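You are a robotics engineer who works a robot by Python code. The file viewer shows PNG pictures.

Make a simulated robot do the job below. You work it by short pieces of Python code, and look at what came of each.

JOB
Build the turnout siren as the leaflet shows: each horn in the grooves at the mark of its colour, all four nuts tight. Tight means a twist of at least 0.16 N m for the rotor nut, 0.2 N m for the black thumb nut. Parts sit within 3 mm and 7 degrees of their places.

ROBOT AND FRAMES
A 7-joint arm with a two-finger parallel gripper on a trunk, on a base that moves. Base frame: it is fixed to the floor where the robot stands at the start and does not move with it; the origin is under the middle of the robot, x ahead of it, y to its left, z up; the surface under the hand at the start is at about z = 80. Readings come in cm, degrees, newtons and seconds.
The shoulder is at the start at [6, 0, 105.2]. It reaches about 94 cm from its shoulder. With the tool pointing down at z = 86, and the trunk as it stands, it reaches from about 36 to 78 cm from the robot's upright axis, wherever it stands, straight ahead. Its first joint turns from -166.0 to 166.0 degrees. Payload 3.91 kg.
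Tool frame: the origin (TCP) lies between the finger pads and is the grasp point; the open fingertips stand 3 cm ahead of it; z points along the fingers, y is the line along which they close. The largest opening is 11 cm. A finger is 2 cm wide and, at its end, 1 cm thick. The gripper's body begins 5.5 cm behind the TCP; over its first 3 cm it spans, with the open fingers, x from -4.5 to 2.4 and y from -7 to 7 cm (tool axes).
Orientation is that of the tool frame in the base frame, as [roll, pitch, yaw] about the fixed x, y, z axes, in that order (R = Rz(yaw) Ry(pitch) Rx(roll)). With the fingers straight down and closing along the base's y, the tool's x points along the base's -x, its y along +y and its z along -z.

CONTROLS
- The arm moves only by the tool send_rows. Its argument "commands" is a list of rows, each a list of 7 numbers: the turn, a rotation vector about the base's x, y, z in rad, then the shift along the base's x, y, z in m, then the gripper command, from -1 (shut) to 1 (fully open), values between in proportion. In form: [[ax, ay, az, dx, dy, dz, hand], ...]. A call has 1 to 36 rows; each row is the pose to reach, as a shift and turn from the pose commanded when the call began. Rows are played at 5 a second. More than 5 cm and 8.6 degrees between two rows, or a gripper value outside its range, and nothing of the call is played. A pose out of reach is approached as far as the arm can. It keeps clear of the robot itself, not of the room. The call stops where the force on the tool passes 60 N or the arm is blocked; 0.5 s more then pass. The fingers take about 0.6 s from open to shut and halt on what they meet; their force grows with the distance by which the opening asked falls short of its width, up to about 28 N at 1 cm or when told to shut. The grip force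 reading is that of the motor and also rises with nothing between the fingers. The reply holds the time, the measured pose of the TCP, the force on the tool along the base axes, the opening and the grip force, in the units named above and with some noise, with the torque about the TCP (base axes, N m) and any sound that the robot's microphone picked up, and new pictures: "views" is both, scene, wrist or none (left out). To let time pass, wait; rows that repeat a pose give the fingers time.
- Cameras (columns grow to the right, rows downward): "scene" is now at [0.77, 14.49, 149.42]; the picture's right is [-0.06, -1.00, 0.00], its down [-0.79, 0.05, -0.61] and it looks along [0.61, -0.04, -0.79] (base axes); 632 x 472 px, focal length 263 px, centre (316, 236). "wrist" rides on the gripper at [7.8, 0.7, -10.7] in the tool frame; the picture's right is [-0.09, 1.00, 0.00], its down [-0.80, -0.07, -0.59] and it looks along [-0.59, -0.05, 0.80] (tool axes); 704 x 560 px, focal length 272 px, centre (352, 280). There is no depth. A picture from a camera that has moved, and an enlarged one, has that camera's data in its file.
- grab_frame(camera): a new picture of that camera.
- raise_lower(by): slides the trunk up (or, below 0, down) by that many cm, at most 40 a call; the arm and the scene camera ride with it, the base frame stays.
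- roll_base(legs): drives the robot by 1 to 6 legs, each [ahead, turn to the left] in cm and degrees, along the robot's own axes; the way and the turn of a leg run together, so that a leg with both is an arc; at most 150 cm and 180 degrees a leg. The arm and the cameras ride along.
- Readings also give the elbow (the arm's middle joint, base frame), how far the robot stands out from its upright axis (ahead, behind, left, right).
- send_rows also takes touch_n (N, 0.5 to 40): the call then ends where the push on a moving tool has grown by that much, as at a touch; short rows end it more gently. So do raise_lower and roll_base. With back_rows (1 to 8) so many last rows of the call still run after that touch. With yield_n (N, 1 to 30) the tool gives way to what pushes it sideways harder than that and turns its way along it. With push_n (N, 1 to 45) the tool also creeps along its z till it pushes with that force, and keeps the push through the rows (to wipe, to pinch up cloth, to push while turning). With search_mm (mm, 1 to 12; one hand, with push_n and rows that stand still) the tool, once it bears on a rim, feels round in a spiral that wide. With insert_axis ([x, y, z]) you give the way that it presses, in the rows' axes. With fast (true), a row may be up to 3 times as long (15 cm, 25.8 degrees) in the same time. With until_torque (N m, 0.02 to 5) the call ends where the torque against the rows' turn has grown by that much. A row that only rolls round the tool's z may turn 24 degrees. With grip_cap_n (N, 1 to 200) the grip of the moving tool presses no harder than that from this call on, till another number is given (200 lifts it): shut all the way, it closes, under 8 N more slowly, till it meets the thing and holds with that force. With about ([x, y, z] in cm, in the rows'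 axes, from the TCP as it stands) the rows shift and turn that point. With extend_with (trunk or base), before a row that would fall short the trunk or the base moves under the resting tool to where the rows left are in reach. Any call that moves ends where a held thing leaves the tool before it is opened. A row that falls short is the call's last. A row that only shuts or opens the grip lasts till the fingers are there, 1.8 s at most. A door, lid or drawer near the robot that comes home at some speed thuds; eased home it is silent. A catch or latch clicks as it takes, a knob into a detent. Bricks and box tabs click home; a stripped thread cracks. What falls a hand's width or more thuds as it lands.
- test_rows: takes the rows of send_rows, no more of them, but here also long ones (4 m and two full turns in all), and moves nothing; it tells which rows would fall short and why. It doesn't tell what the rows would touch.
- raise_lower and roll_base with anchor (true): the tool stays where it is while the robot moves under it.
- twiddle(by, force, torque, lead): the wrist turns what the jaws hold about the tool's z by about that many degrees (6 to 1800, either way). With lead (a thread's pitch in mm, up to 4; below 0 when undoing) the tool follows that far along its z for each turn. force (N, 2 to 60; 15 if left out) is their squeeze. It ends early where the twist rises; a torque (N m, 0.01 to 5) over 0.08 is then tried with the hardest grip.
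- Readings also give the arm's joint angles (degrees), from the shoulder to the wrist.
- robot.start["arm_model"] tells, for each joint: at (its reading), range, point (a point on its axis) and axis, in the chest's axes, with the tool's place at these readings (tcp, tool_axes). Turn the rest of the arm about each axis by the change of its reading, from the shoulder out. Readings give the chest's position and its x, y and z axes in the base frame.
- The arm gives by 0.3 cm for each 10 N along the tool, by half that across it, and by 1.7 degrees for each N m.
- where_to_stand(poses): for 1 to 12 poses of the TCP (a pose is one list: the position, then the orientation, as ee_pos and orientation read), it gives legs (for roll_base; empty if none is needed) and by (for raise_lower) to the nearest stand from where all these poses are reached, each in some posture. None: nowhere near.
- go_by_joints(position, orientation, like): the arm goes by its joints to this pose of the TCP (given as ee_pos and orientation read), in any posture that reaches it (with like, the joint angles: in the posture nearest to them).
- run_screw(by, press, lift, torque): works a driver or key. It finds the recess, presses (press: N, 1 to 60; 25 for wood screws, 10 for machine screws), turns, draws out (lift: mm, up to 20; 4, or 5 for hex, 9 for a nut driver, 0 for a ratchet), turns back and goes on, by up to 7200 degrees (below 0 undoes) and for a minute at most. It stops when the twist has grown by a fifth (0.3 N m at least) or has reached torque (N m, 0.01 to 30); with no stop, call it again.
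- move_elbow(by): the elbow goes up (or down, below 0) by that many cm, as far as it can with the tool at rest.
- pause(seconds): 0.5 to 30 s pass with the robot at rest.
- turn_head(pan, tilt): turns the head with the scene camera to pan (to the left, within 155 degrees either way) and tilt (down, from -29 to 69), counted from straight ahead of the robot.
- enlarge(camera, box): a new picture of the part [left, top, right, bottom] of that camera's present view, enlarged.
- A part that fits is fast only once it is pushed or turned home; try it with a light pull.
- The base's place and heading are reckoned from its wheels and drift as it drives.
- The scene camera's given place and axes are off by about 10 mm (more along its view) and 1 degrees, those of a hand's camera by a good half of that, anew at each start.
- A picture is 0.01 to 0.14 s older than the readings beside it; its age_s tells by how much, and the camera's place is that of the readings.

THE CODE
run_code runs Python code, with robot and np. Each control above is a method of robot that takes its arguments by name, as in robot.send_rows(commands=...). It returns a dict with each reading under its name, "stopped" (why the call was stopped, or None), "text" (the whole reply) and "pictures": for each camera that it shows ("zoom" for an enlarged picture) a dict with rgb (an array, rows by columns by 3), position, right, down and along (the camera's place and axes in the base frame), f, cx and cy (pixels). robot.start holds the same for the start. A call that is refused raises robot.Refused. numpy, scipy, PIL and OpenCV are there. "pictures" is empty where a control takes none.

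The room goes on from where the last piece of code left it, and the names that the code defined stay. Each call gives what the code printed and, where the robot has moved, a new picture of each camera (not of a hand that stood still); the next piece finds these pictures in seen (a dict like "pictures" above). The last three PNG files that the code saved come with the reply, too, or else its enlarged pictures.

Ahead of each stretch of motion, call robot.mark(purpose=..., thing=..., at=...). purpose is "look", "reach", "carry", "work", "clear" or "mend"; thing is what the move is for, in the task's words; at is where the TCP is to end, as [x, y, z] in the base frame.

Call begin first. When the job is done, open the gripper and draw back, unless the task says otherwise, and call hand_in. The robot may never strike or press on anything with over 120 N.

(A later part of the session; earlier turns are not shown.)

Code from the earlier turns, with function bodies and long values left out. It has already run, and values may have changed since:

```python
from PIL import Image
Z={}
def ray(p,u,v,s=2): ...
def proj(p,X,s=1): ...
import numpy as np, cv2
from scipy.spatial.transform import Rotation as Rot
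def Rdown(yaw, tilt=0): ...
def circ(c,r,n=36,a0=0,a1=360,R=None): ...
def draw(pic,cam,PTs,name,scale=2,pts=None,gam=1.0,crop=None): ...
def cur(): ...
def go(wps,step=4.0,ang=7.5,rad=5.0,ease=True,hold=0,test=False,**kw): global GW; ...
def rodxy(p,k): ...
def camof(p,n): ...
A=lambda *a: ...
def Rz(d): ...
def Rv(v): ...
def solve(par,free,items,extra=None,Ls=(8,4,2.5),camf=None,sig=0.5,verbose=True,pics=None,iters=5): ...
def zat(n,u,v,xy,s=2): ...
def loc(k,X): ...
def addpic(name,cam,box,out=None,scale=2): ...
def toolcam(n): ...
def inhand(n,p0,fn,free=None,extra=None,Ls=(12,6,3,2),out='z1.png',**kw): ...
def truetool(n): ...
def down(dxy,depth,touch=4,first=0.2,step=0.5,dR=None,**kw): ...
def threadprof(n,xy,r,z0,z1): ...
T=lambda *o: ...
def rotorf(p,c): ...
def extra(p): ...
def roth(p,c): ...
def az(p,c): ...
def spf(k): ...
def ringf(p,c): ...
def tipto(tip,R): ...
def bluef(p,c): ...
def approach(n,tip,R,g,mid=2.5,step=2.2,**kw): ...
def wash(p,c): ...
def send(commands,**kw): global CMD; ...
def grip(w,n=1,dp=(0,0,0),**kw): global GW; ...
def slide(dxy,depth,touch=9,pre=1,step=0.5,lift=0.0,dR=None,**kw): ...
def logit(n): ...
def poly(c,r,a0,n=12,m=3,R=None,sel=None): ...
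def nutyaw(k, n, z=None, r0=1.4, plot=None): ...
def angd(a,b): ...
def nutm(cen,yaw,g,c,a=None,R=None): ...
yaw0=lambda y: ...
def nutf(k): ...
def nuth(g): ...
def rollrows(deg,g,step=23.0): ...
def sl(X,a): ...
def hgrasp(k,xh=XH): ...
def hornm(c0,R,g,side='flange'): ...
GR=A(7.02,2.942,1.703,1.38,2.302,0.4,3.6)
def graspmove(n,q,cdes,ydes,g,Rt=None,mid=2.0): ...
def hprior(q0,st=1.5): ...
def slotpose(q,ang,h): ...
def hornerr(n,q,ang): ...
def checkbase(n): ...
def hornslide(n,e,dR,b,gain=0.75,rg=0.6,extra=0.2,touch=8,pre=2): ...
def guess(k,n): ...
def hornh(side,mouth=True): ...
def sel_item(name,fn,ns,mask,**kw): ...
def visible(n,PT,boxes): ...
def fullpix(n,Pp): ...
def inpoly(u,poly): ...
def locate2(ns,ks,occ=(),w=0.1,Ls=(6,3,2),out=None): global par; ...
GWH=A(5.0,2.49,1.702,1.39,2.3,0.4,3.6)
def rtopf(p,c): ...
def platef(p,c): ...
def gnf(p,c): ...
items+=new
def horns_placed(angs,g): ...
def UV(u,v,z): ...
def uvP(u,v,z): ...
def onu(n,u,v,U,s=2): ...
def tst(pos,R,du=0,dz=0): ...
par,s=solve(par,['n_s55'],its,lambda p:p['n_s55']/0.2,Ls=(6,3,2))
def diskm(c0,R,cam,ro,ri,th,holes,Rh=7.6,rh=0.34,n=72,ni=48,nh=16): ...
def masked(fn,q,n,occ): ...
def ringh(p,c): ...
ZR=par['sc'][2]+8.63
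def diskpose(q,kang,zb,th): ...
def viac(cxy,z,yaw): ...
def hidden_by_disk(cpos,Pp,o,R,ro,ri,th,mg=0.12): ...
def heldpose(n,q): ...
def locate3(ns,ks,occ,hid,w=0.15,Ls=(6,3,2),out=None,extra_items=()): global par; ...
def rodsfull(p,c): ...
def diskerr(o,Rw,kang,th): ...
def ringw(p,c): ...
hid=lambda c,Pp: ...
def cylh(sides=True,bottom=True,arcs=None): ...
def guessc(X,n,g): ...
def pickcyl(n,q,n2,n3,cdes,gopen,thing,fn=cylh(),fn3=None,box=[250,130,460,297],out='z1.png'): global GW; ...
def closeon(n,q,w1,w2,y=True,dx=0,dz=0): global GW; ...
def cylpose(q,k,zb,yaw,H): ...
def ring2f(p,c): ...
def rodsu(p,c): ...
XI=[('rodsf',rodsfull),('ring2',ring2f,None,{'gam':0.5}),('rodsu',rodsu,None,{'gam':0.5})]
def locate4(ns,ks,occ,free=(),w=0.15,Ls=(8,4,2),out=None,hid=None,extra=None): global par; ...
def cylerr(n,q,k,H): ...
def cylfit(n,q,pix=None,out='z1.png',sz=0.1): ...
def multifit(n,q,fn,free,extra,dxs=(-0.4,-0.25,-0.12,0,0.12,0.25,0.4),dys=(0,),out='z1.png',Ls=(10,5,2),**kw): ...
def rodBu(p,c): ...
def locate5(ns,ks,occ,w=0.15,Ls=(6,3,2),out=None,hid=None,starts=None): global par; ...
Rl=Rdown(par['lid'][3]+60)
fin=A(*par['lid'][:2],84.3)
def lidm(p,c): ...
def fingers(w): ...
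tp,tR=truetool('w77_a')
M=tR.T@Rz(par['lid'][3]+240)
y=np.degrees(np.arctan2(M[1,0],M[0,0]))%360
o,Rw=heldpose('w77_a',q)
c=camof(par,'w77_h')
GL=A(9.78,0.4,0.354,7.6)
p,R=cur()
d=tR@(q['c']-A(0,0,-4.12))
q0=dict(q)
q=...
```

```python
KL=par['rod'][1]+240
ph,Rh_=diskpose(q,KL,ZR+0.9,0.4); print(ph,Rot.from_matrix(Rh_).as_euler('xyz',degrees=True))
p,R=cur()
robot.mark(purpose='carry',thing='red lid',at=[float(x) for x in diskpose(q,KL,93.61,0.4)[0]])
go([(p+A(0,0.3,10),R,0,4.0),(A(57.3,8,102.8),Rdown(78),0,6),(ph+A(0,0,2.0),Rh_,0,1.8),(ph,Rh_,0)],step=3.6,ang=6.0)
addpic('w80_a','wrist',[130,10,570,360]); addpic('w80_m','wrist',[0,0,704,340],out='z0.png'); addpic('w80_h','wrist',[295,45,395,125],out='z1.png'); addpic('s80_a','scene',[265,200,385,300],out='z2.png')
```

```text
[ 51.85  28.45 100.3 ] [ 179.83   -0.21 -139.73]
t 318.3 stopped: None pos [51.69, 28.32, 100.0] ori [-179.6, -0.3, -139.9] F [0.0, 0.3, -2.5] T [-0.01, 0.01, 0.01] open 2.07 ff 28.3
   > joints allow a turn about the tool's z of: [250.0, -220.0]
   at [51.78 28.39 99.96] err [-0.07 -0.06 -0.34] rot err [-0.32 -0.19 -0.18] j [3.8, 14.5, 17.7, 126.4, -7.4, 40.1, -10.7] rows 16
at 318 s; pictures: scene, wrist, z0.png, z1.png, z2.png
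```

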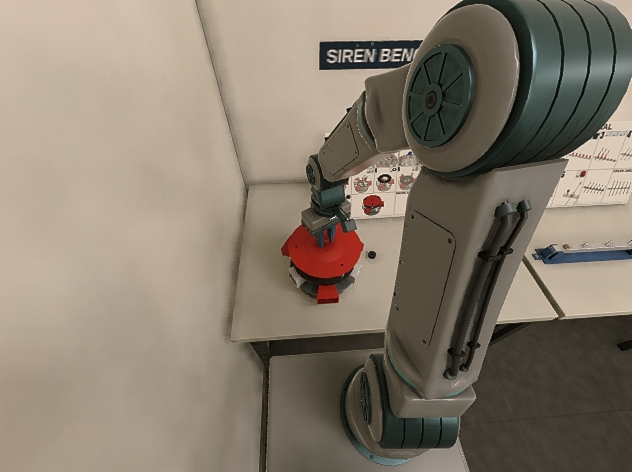

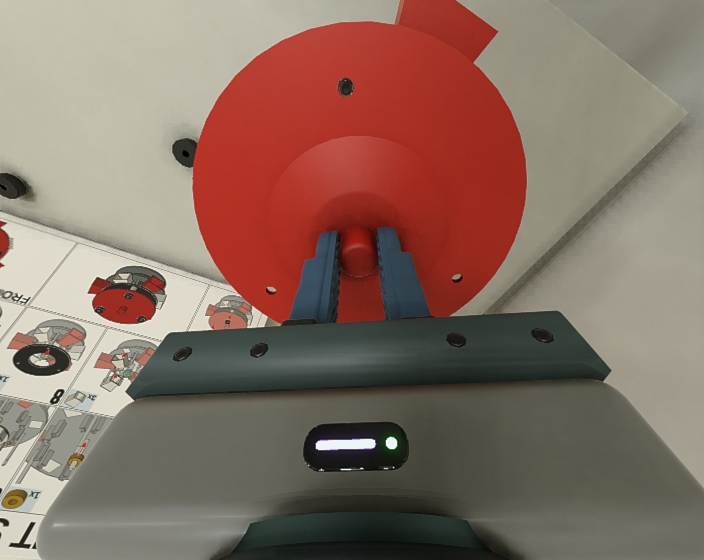

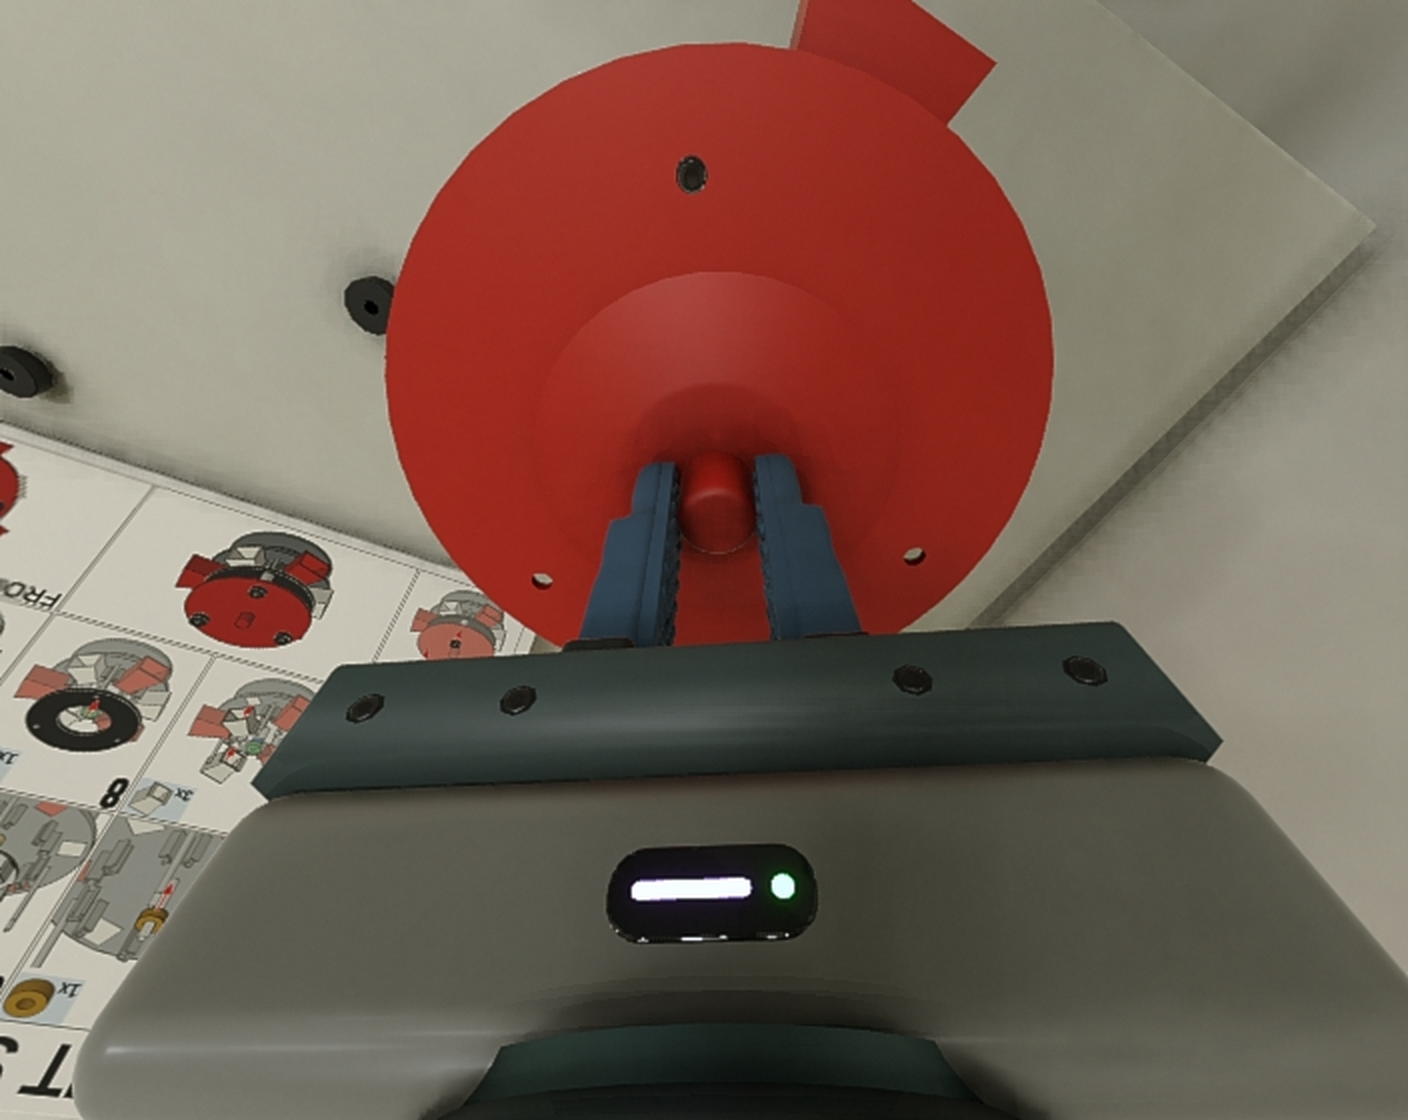

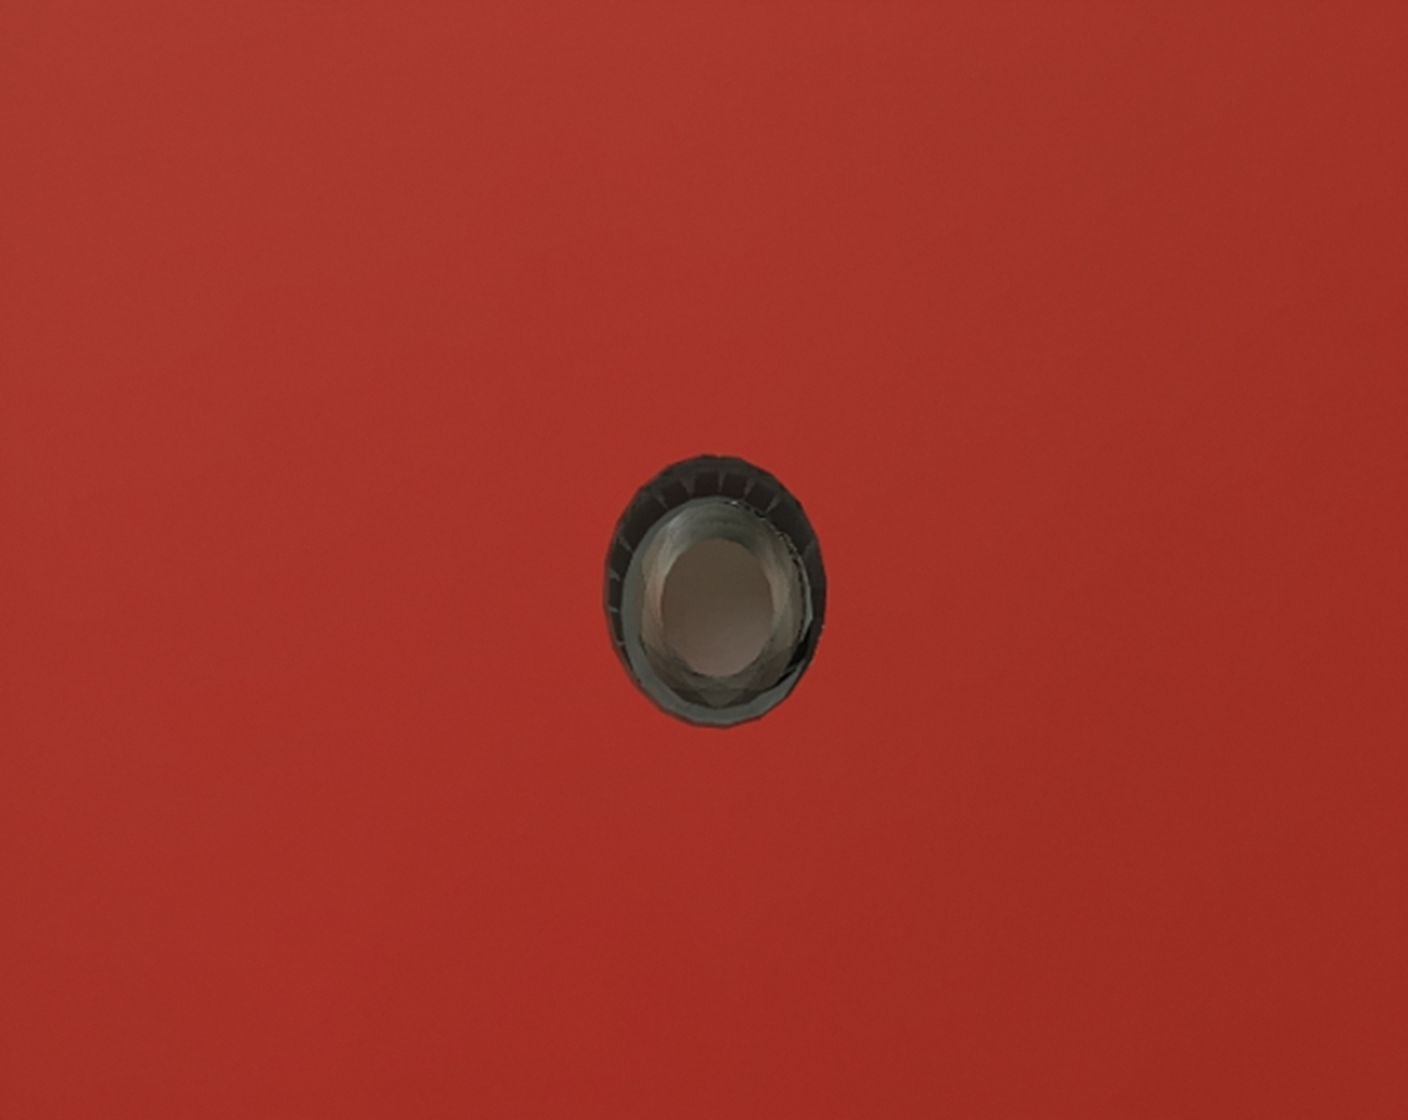

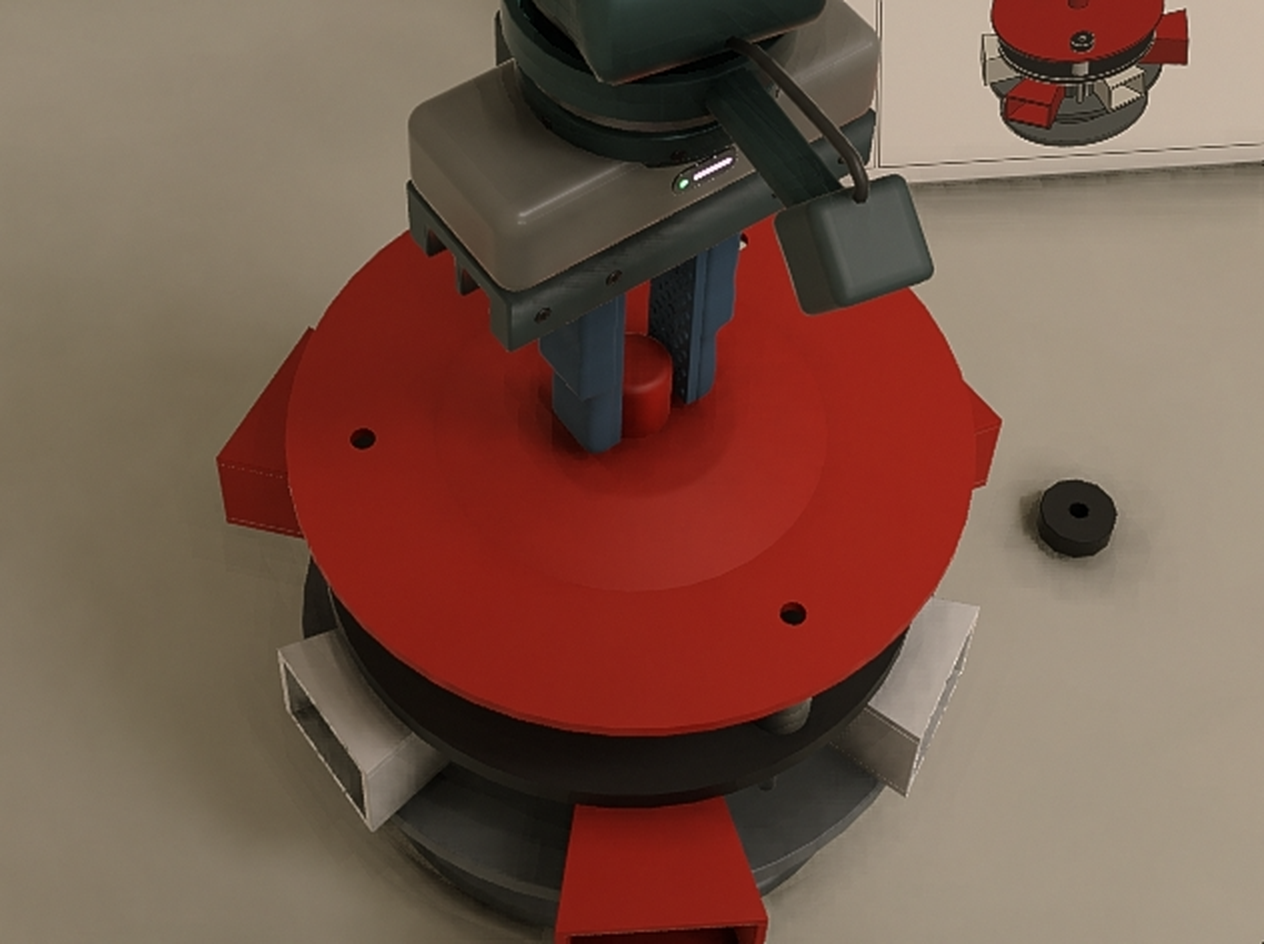

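```python
q=multifit('w80_a',q,masked(lidm,q,'w80_a',fingers(2.1)),['c','t','y'],lambda p:(p['t']-q['t'])/1.0,dxs=(0,),out='z2.png')
addpic('w80_l','wrist',[0,110,220,285])
o,Rw=heldpose('w80_a',q); hid=lambda c,Pp:hidden_by_disk(c,Pp,o,Rw,9.8,-1,0.4)
def rAf(p,c): return circ((*rodxy(p,2),ZR),0.195,16)
k='n_w80'; its=[('rA',rAf,['w80_h'])]
for it in items:
    if it[0] in('blk1','blk2'):
        c=camof(par,'w80_l'); Pp=it[1](par,c)[0]; m=~hid(c['position'],Pp); u=proj(c,Pp); m&=u[:,0]>8; its.append(sel_item(it[0],it[1],['w80_l'],m,gam=0.6))
oo,d=ray(camof(par,'w80_h'),718,607,2); X=oo+d*(ZR-oo[2])/d[2]; print('raw rod A',X[:2]-rodxy(par,2))
best=None
sh=A(*(rodxy(par,2)-X[:2]),0); c0=camof(par,'w80_h')
pp=dict(par)
from scipy.optimize import least_squares as LS
def f0(x):
    pp[k]=x; return np.r_[(proj(camof(pp,'w80_h'),A(*rodxy(par,2),ZR)[None])[0]*2-[718,607])/1.0,x/0.1]
par[k]=LS(f0,np.zeros(6)).x
par,s=solve(par,[k],its,lambda p:p[k]/0.1,Ls=(5,3,2)); print(par[k],s[k])
c=camof(par,'w80_l'); draw(Z['w80_l'],c,[it[1](par,c) for it in its[1:]],'z0.png')
o,Rw=heldpose('w80_a',q); e,dR,b=diskerr(o,Rw,KL,0.4)
# scene camera
XI.append(('whites',horns_placed((120,240),GWH)))
hid2=lambda c,Pp:hidden_by_disk(c,Pp,o,Rw,9.8,-1,0.4)
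locate5(['s80_a'],('ring2','blk2'),[],hid=hid2,w=0.1)
def lidw(p,c):
    R=Rv([*p['t'],0])@Rz(p['y'][0]); return diskm(p['c'],R,c,9.78,0,0.4,(0,240),rh=0.354,nh=20)
yw=np.degrees(np.arctan2(Rw[1,0],Rw[0,0])); qs0=dict(c=o.copy(),t=np.degrees(Rot.from_matrix(Rw@Rz(-yw)).as_rotvec()[:2]),y=A(yw))
cs_=camof(par,'s80_a'); m=~inpoly(proj(cs_,lidw(qs0,cs_)[0])*2,[(395,0),(945,0),(945,300),(800,325),(395,260)])
qs,s=solve(qs0,['c','y'],[sel_item('r',lidw,['s80_a'],m)],lambda p:A((p['c'][2]-qs0['c'][2])/0.05),Ls=(5,2),camf=lambda p,n:cs_)
draw(Z['s80_a'],cs_,[lidw(qs,cs_),ring2f(par,cs_)],'z1.png'); print('scene:'); diskerr(qs['c'],Rv([*qs['t'],0])@Rz(qs['y'][0]),KL,0.4)
```

```text
w80_a inliers 109 / 113 {'c': [0.044, -0.01, -4.161], 't': [-0.114, -0.219], 'y': [180.11]}
raw rod A [-0.02 -0.05]
rA/w80_h 13/14/16 0.40; blk1/w80_l 17/17/17 0.21; blk2/w80_l 24/24/24 0.16
[ 0.07 -0.04  0.05 -0.15 -0.11 -0.09] [0.01 0.03 0.03 0.04 0.04 0.03]
rod A [-0.05 -0.02  0.5 ]
rod B [-0.05 -0.05  0.57]
rod C [-0.03 -0.03  0.47]
centre [-0.04 -0.04  0.51] turn needed [0.3  0.37 0.13]
blk2/s80_a 30/30/30 0.10; ring2/s80_a 25/26/29 0.14
n_s80 [-0.07 -0.04 -0.03  0.02  0.02  0.03] [0.06 0.07 0.07 0.06 0.05 0.06]
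r/s80_a 89/90/90 0.15
scene:
rod A [-0.08  0.01  0.6 ]
rod B [-0.07 -0.02  0.67]
rod C [-0.05 -0.    0.56]
centre [-0.07 -0.01  0.61] turn needed [0.3  0.37 0.14]
at 318 s; pictures: z2.png, z0.png, z1.png
```

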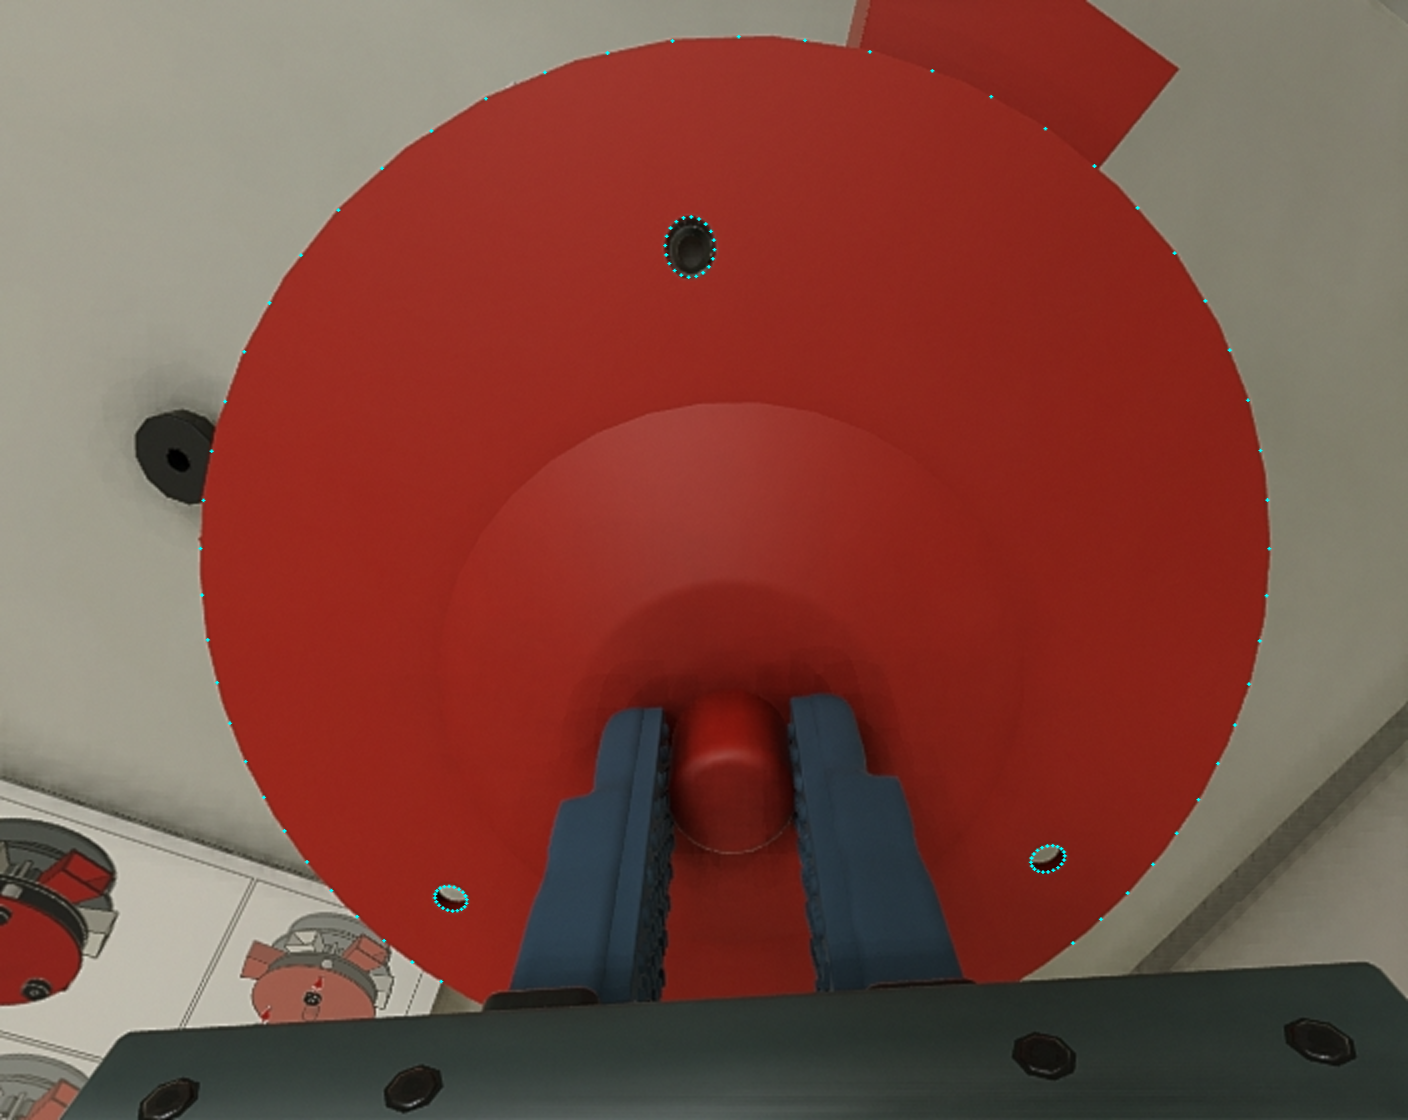

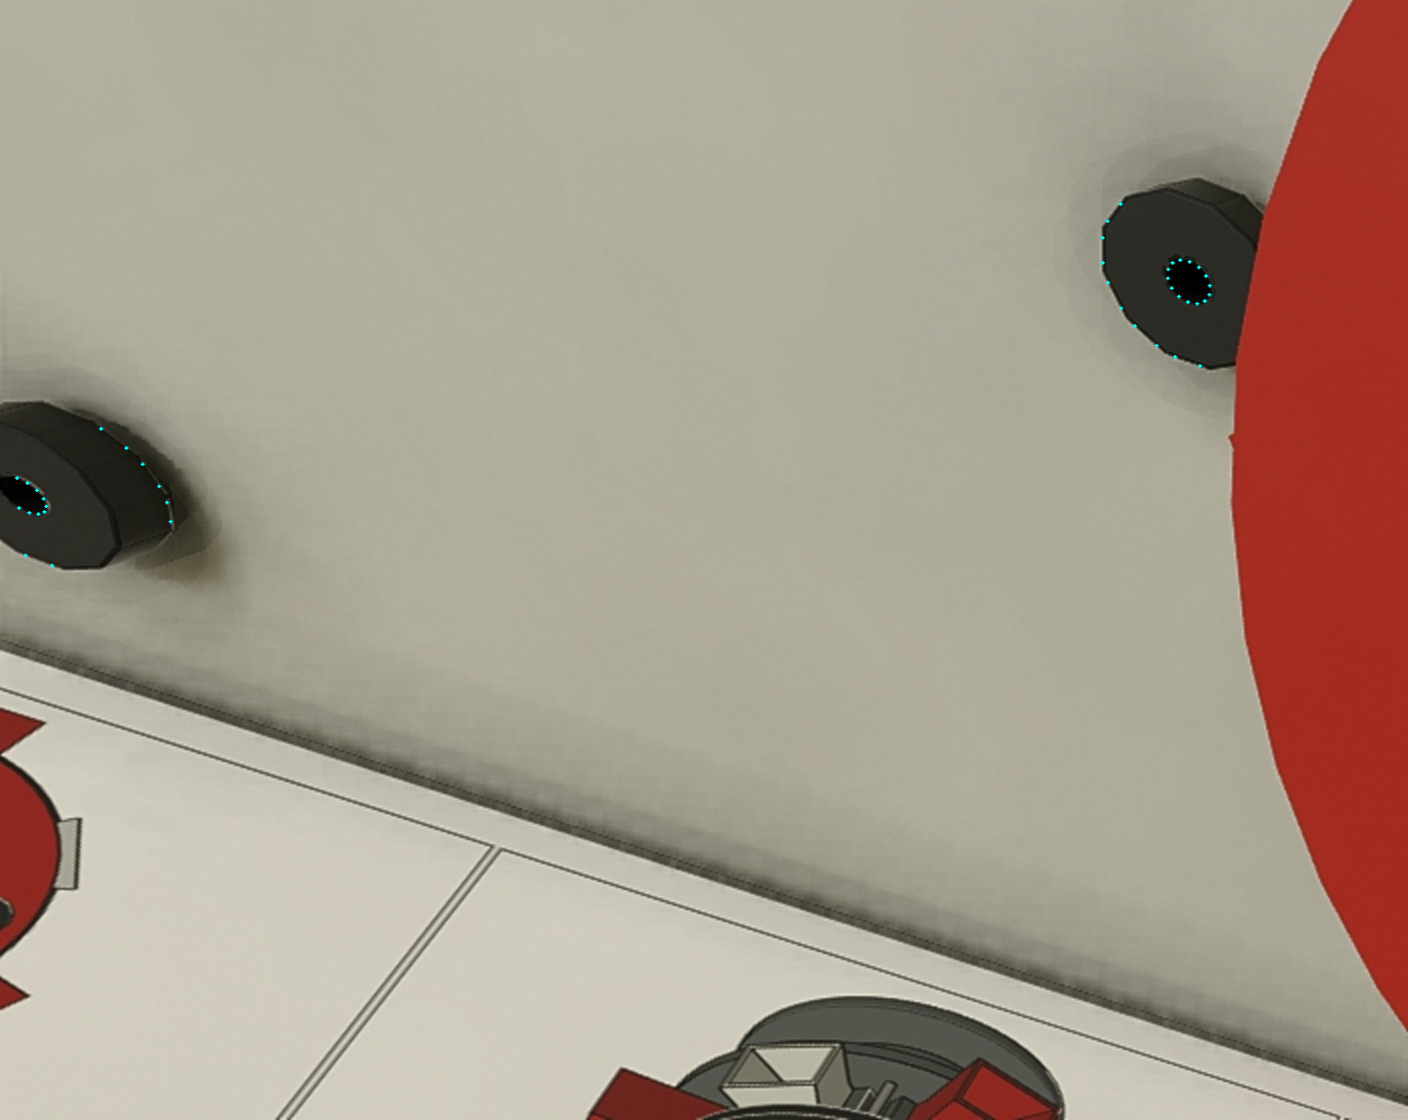

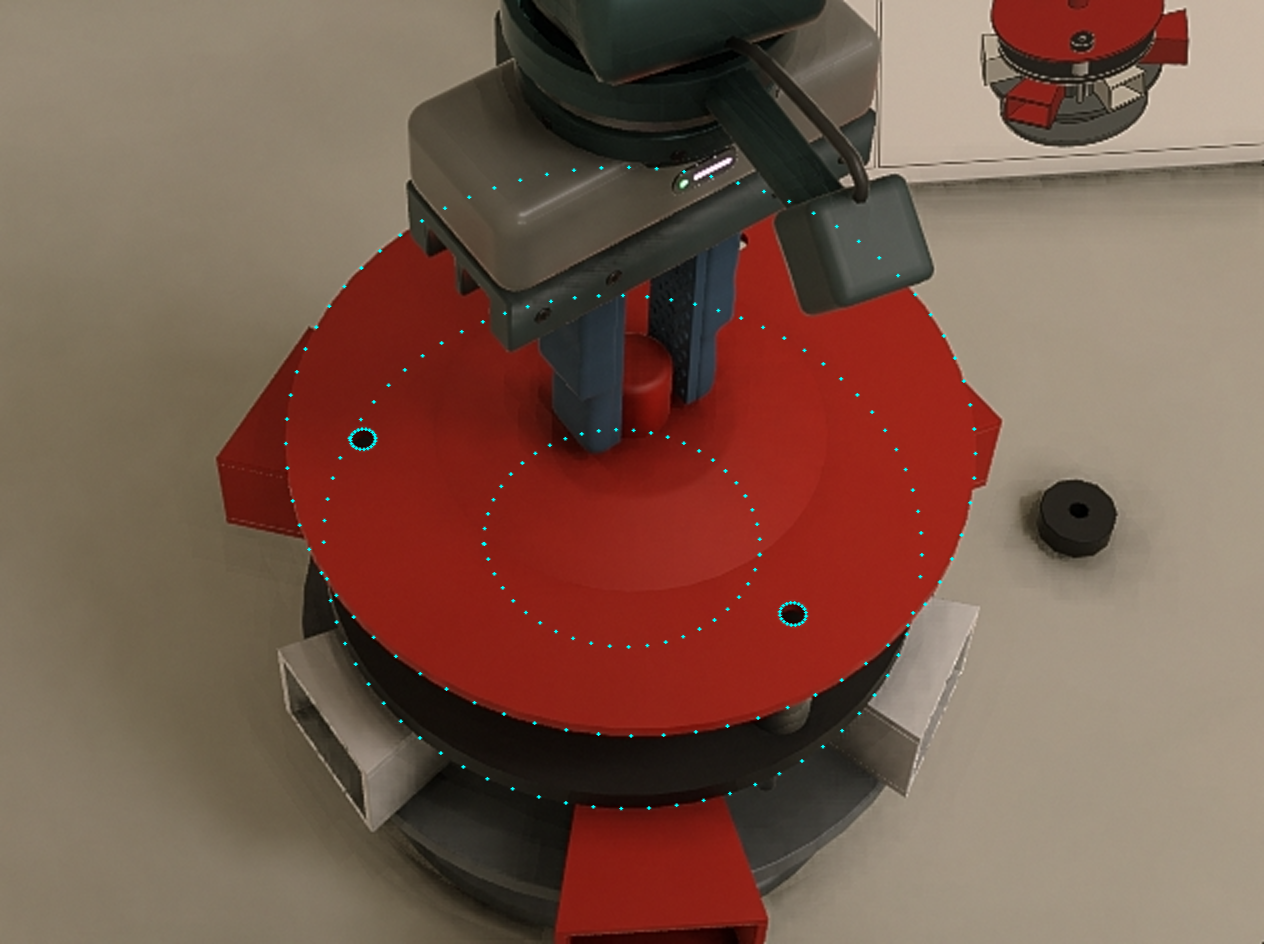

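```python
r=hornslide('w80_a',A(-0.05,-0.03,0.55+ZR-93.61),dR,b,gain=0.7,rg=0.6,extra=0.3,touch=7,pre=1)
addpic('w81_a','wrist',[130,10,570,360],out='z0.png'); addpic('w81_l','wrist',[0,110,220,285]); addpic('s81_a','scene',[265,200,385,300],out='z2.png')
```

```text
shift [0.05 0.01 0.  ] turn [0.18 0.22 0.08]
t 320.1 stopped: None pos [51.79, 28.24, 98.23] ori [-180.0, 0.0, -139.9] F [1.0, 0.1, 3.6] T [0.08, 0.15, -0.02] open 2.08 ff 28.0
   > joints allow a turn about the tool's z of: [250.0, -210.0]
   at [51.89 28.39 98.3 ] moved [ 0.11  0.   -1.66]
at 320 s; pictures: scene, wrist, z0.png, z2.png
```

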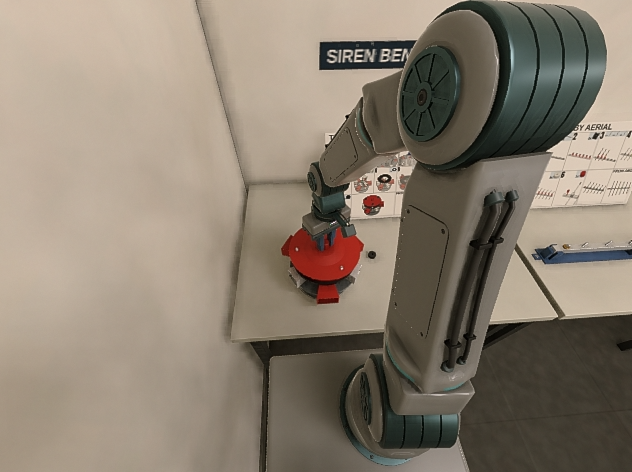

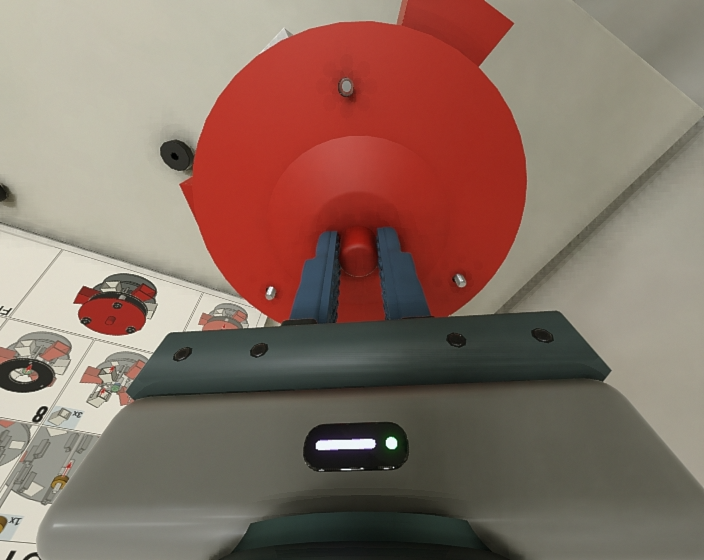

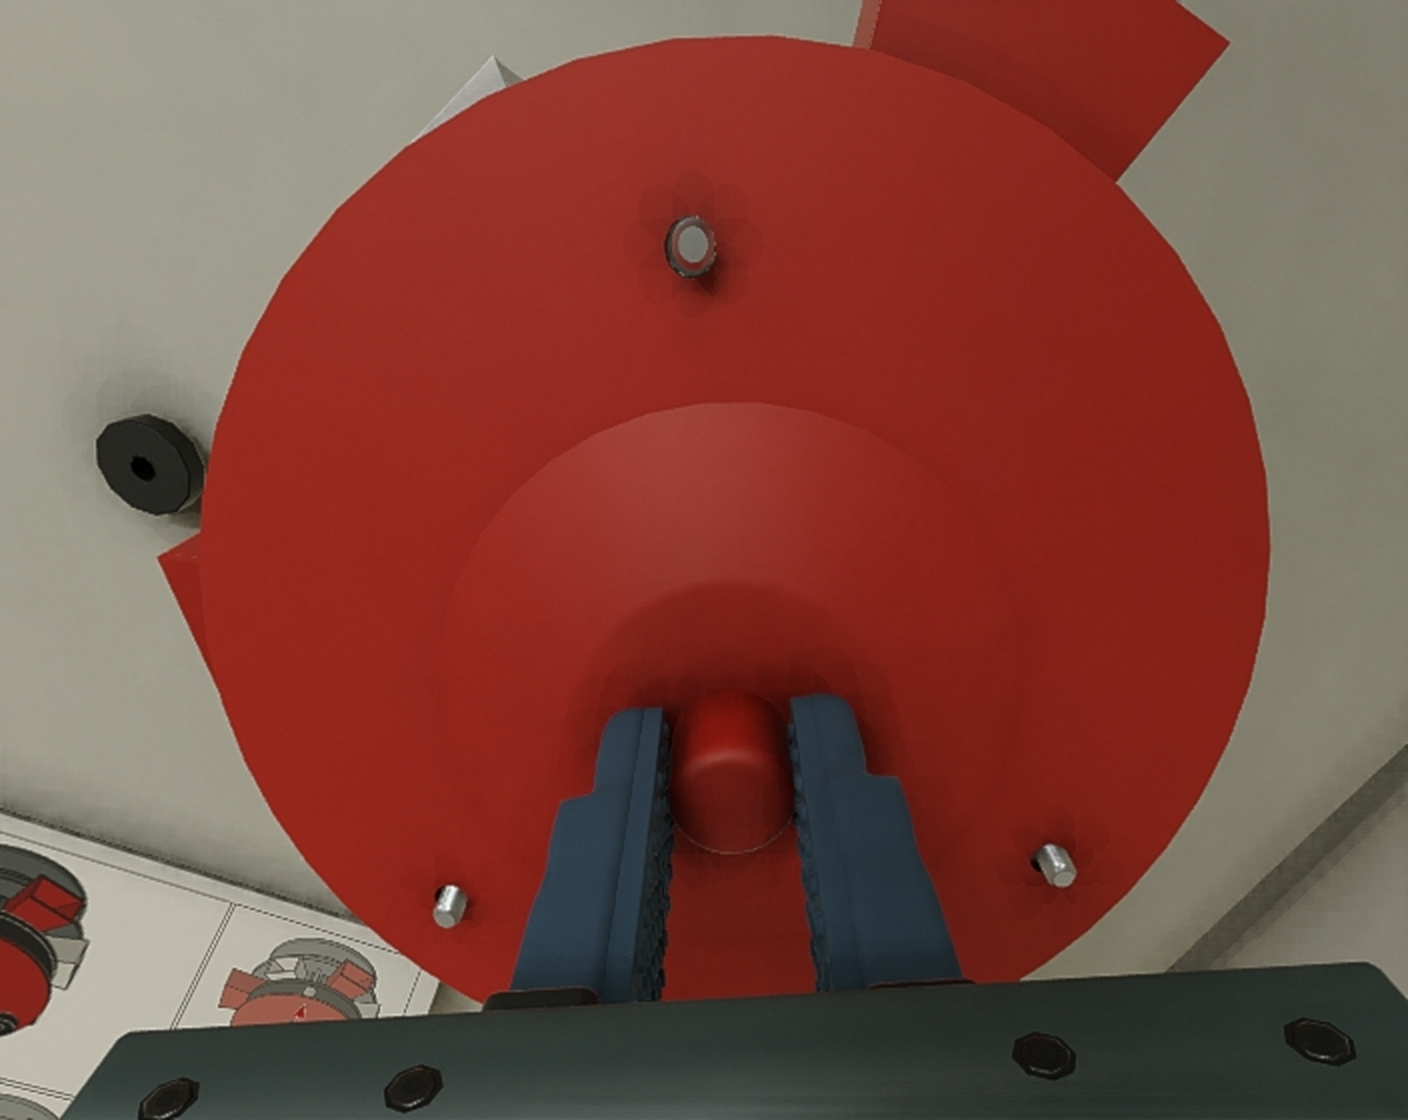

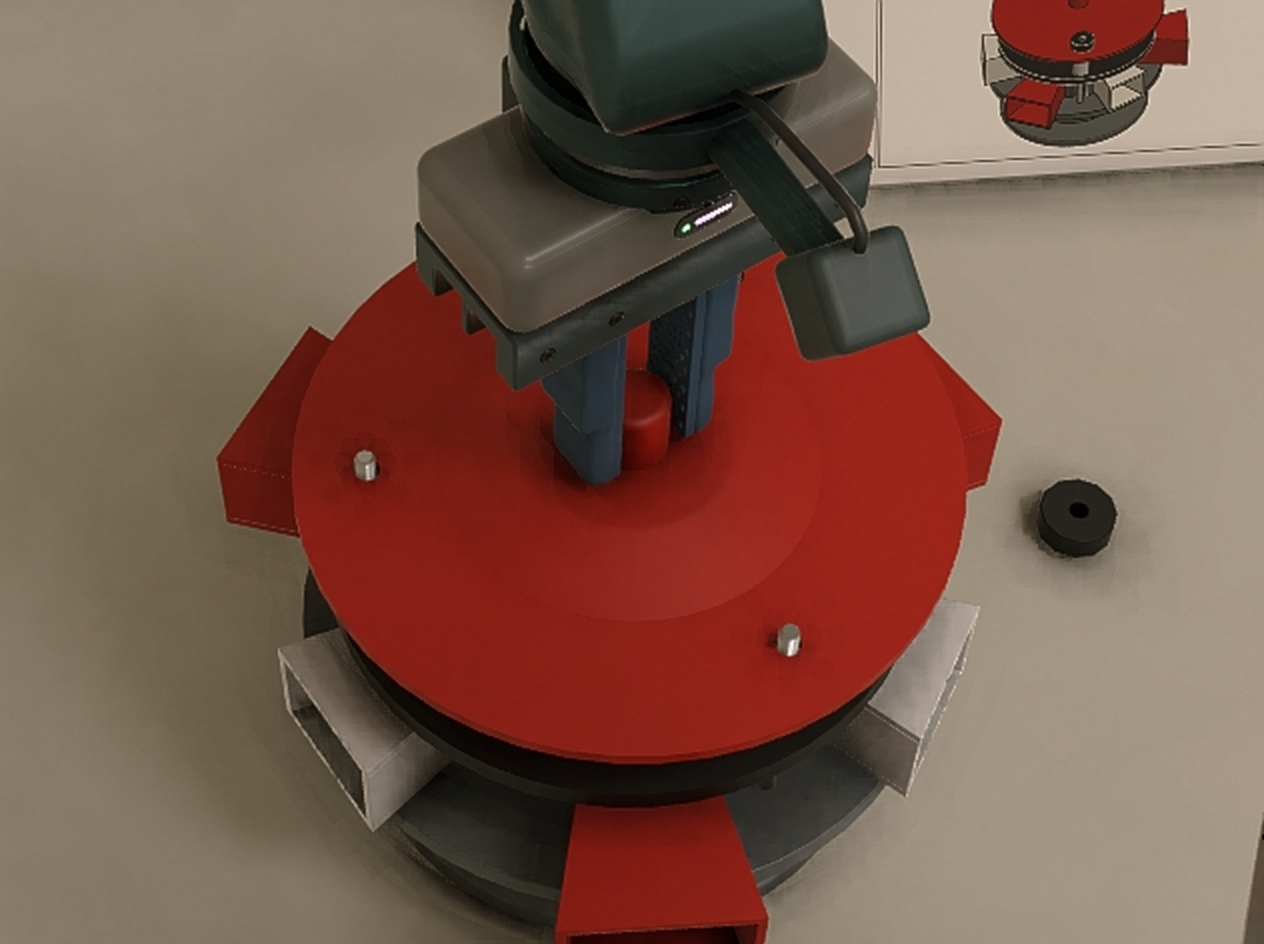

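```python
q=multifit('w81_a',q,masked(lambda p,c:diskm(p['c'],Rv([*p['t'],0]),c,9.78,0,0.4,()),q,'w81_a',fingers(2.1)),['c','t'],lambda p:np.r_[(p['t']-q['t'])/0.3,(p['c']-q['c'])/0.05],dxs=(0,),out='z2.png')
locate5(['w81_a','w81_l'],('rtop','blk2'),[],w=0.1)
o,Rw=heldpose('w81_a',q); e,dR,b=diskerr(o,Rw,KL,0.4); print('lid top',o)
tp,tR=truetool('w77_a')
def ontool(n,u,v,ax,val,tp=tp,tR=tR):
    oo,d=ray(camof(par,n),u,v,2); oo=tR.T@(oo-tp); d=tR.T@d; return oo+d*(val-oo[ax])/d[ax]
for uvp in ((955,288),(930,225),(990,228),(958,165)): print('connector',ontool('s77_a',*uvp,0,4.5))
for uvp in ((1056,381),(1175,372),(945,150),(1010,290)): print('rail',ontool('s77_a',*uvp,2,5.5))
im=Image.fromarray(Z['s77_a']['rgb'][10:240,440:632]).resize((960,1150),Image.BICUBIC); im.save('z0.png')
print(GR,GWH,par['bg'],[par[k] for k in('blk1','blk2','blk3')])
```

```text
w81_a inliers 49 / 53 {'c': [0.042, -0.006, -4.157], 't': [-0.161, -0.088]}
blk2/w81_a 30/30/30 0.09; blk2/w81_l 30/30/30 0.13; rtop/w81_a 26/27/30 0.06
n_w81 [ 0.02 -0.04  0.11  0.04 -0.1  -0.03] [0.01 0.02 0.01 0.05 0.03 0.03]
rod A [ 0.07 -0.03 -1.24]
rod B [ 0.08 -0.05 -1.2 ]
rod C [ 0.09 -0.03 -1.21]
centre [ 0.08 -0.03 -1.22] turn needed [-0.11  0.15  0.09]
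lid top [51.95 28.44 94.02]
connector [4.5  1.65 6.22]
connector [ 4.5  -1.1   6.41]
connector [4.5  1.76 9.8 ]
connector [ 4.5  -1.21  9.66]
rail [1.99 5.45 5.5 ]
rail [-2.34  5.51  5.5 ]
rail [ 2.11 -5.27  5.5 ]
rail [2.11 1.44 5.5 ]
[7.02 2.94 1.7  1.38 2.3  0.4  3.6 ] [5.   2.49 1.7  1.39 2.3  0.4  3.6 ] [0.32 1.28 0.98] [array([75.64, -2.55,  7.4 ]), array([60.43, 13.06, 14.15]), array([65.83, 33.12, 30.71])]
at 320 s; pictures: z2.png, z0.png
```

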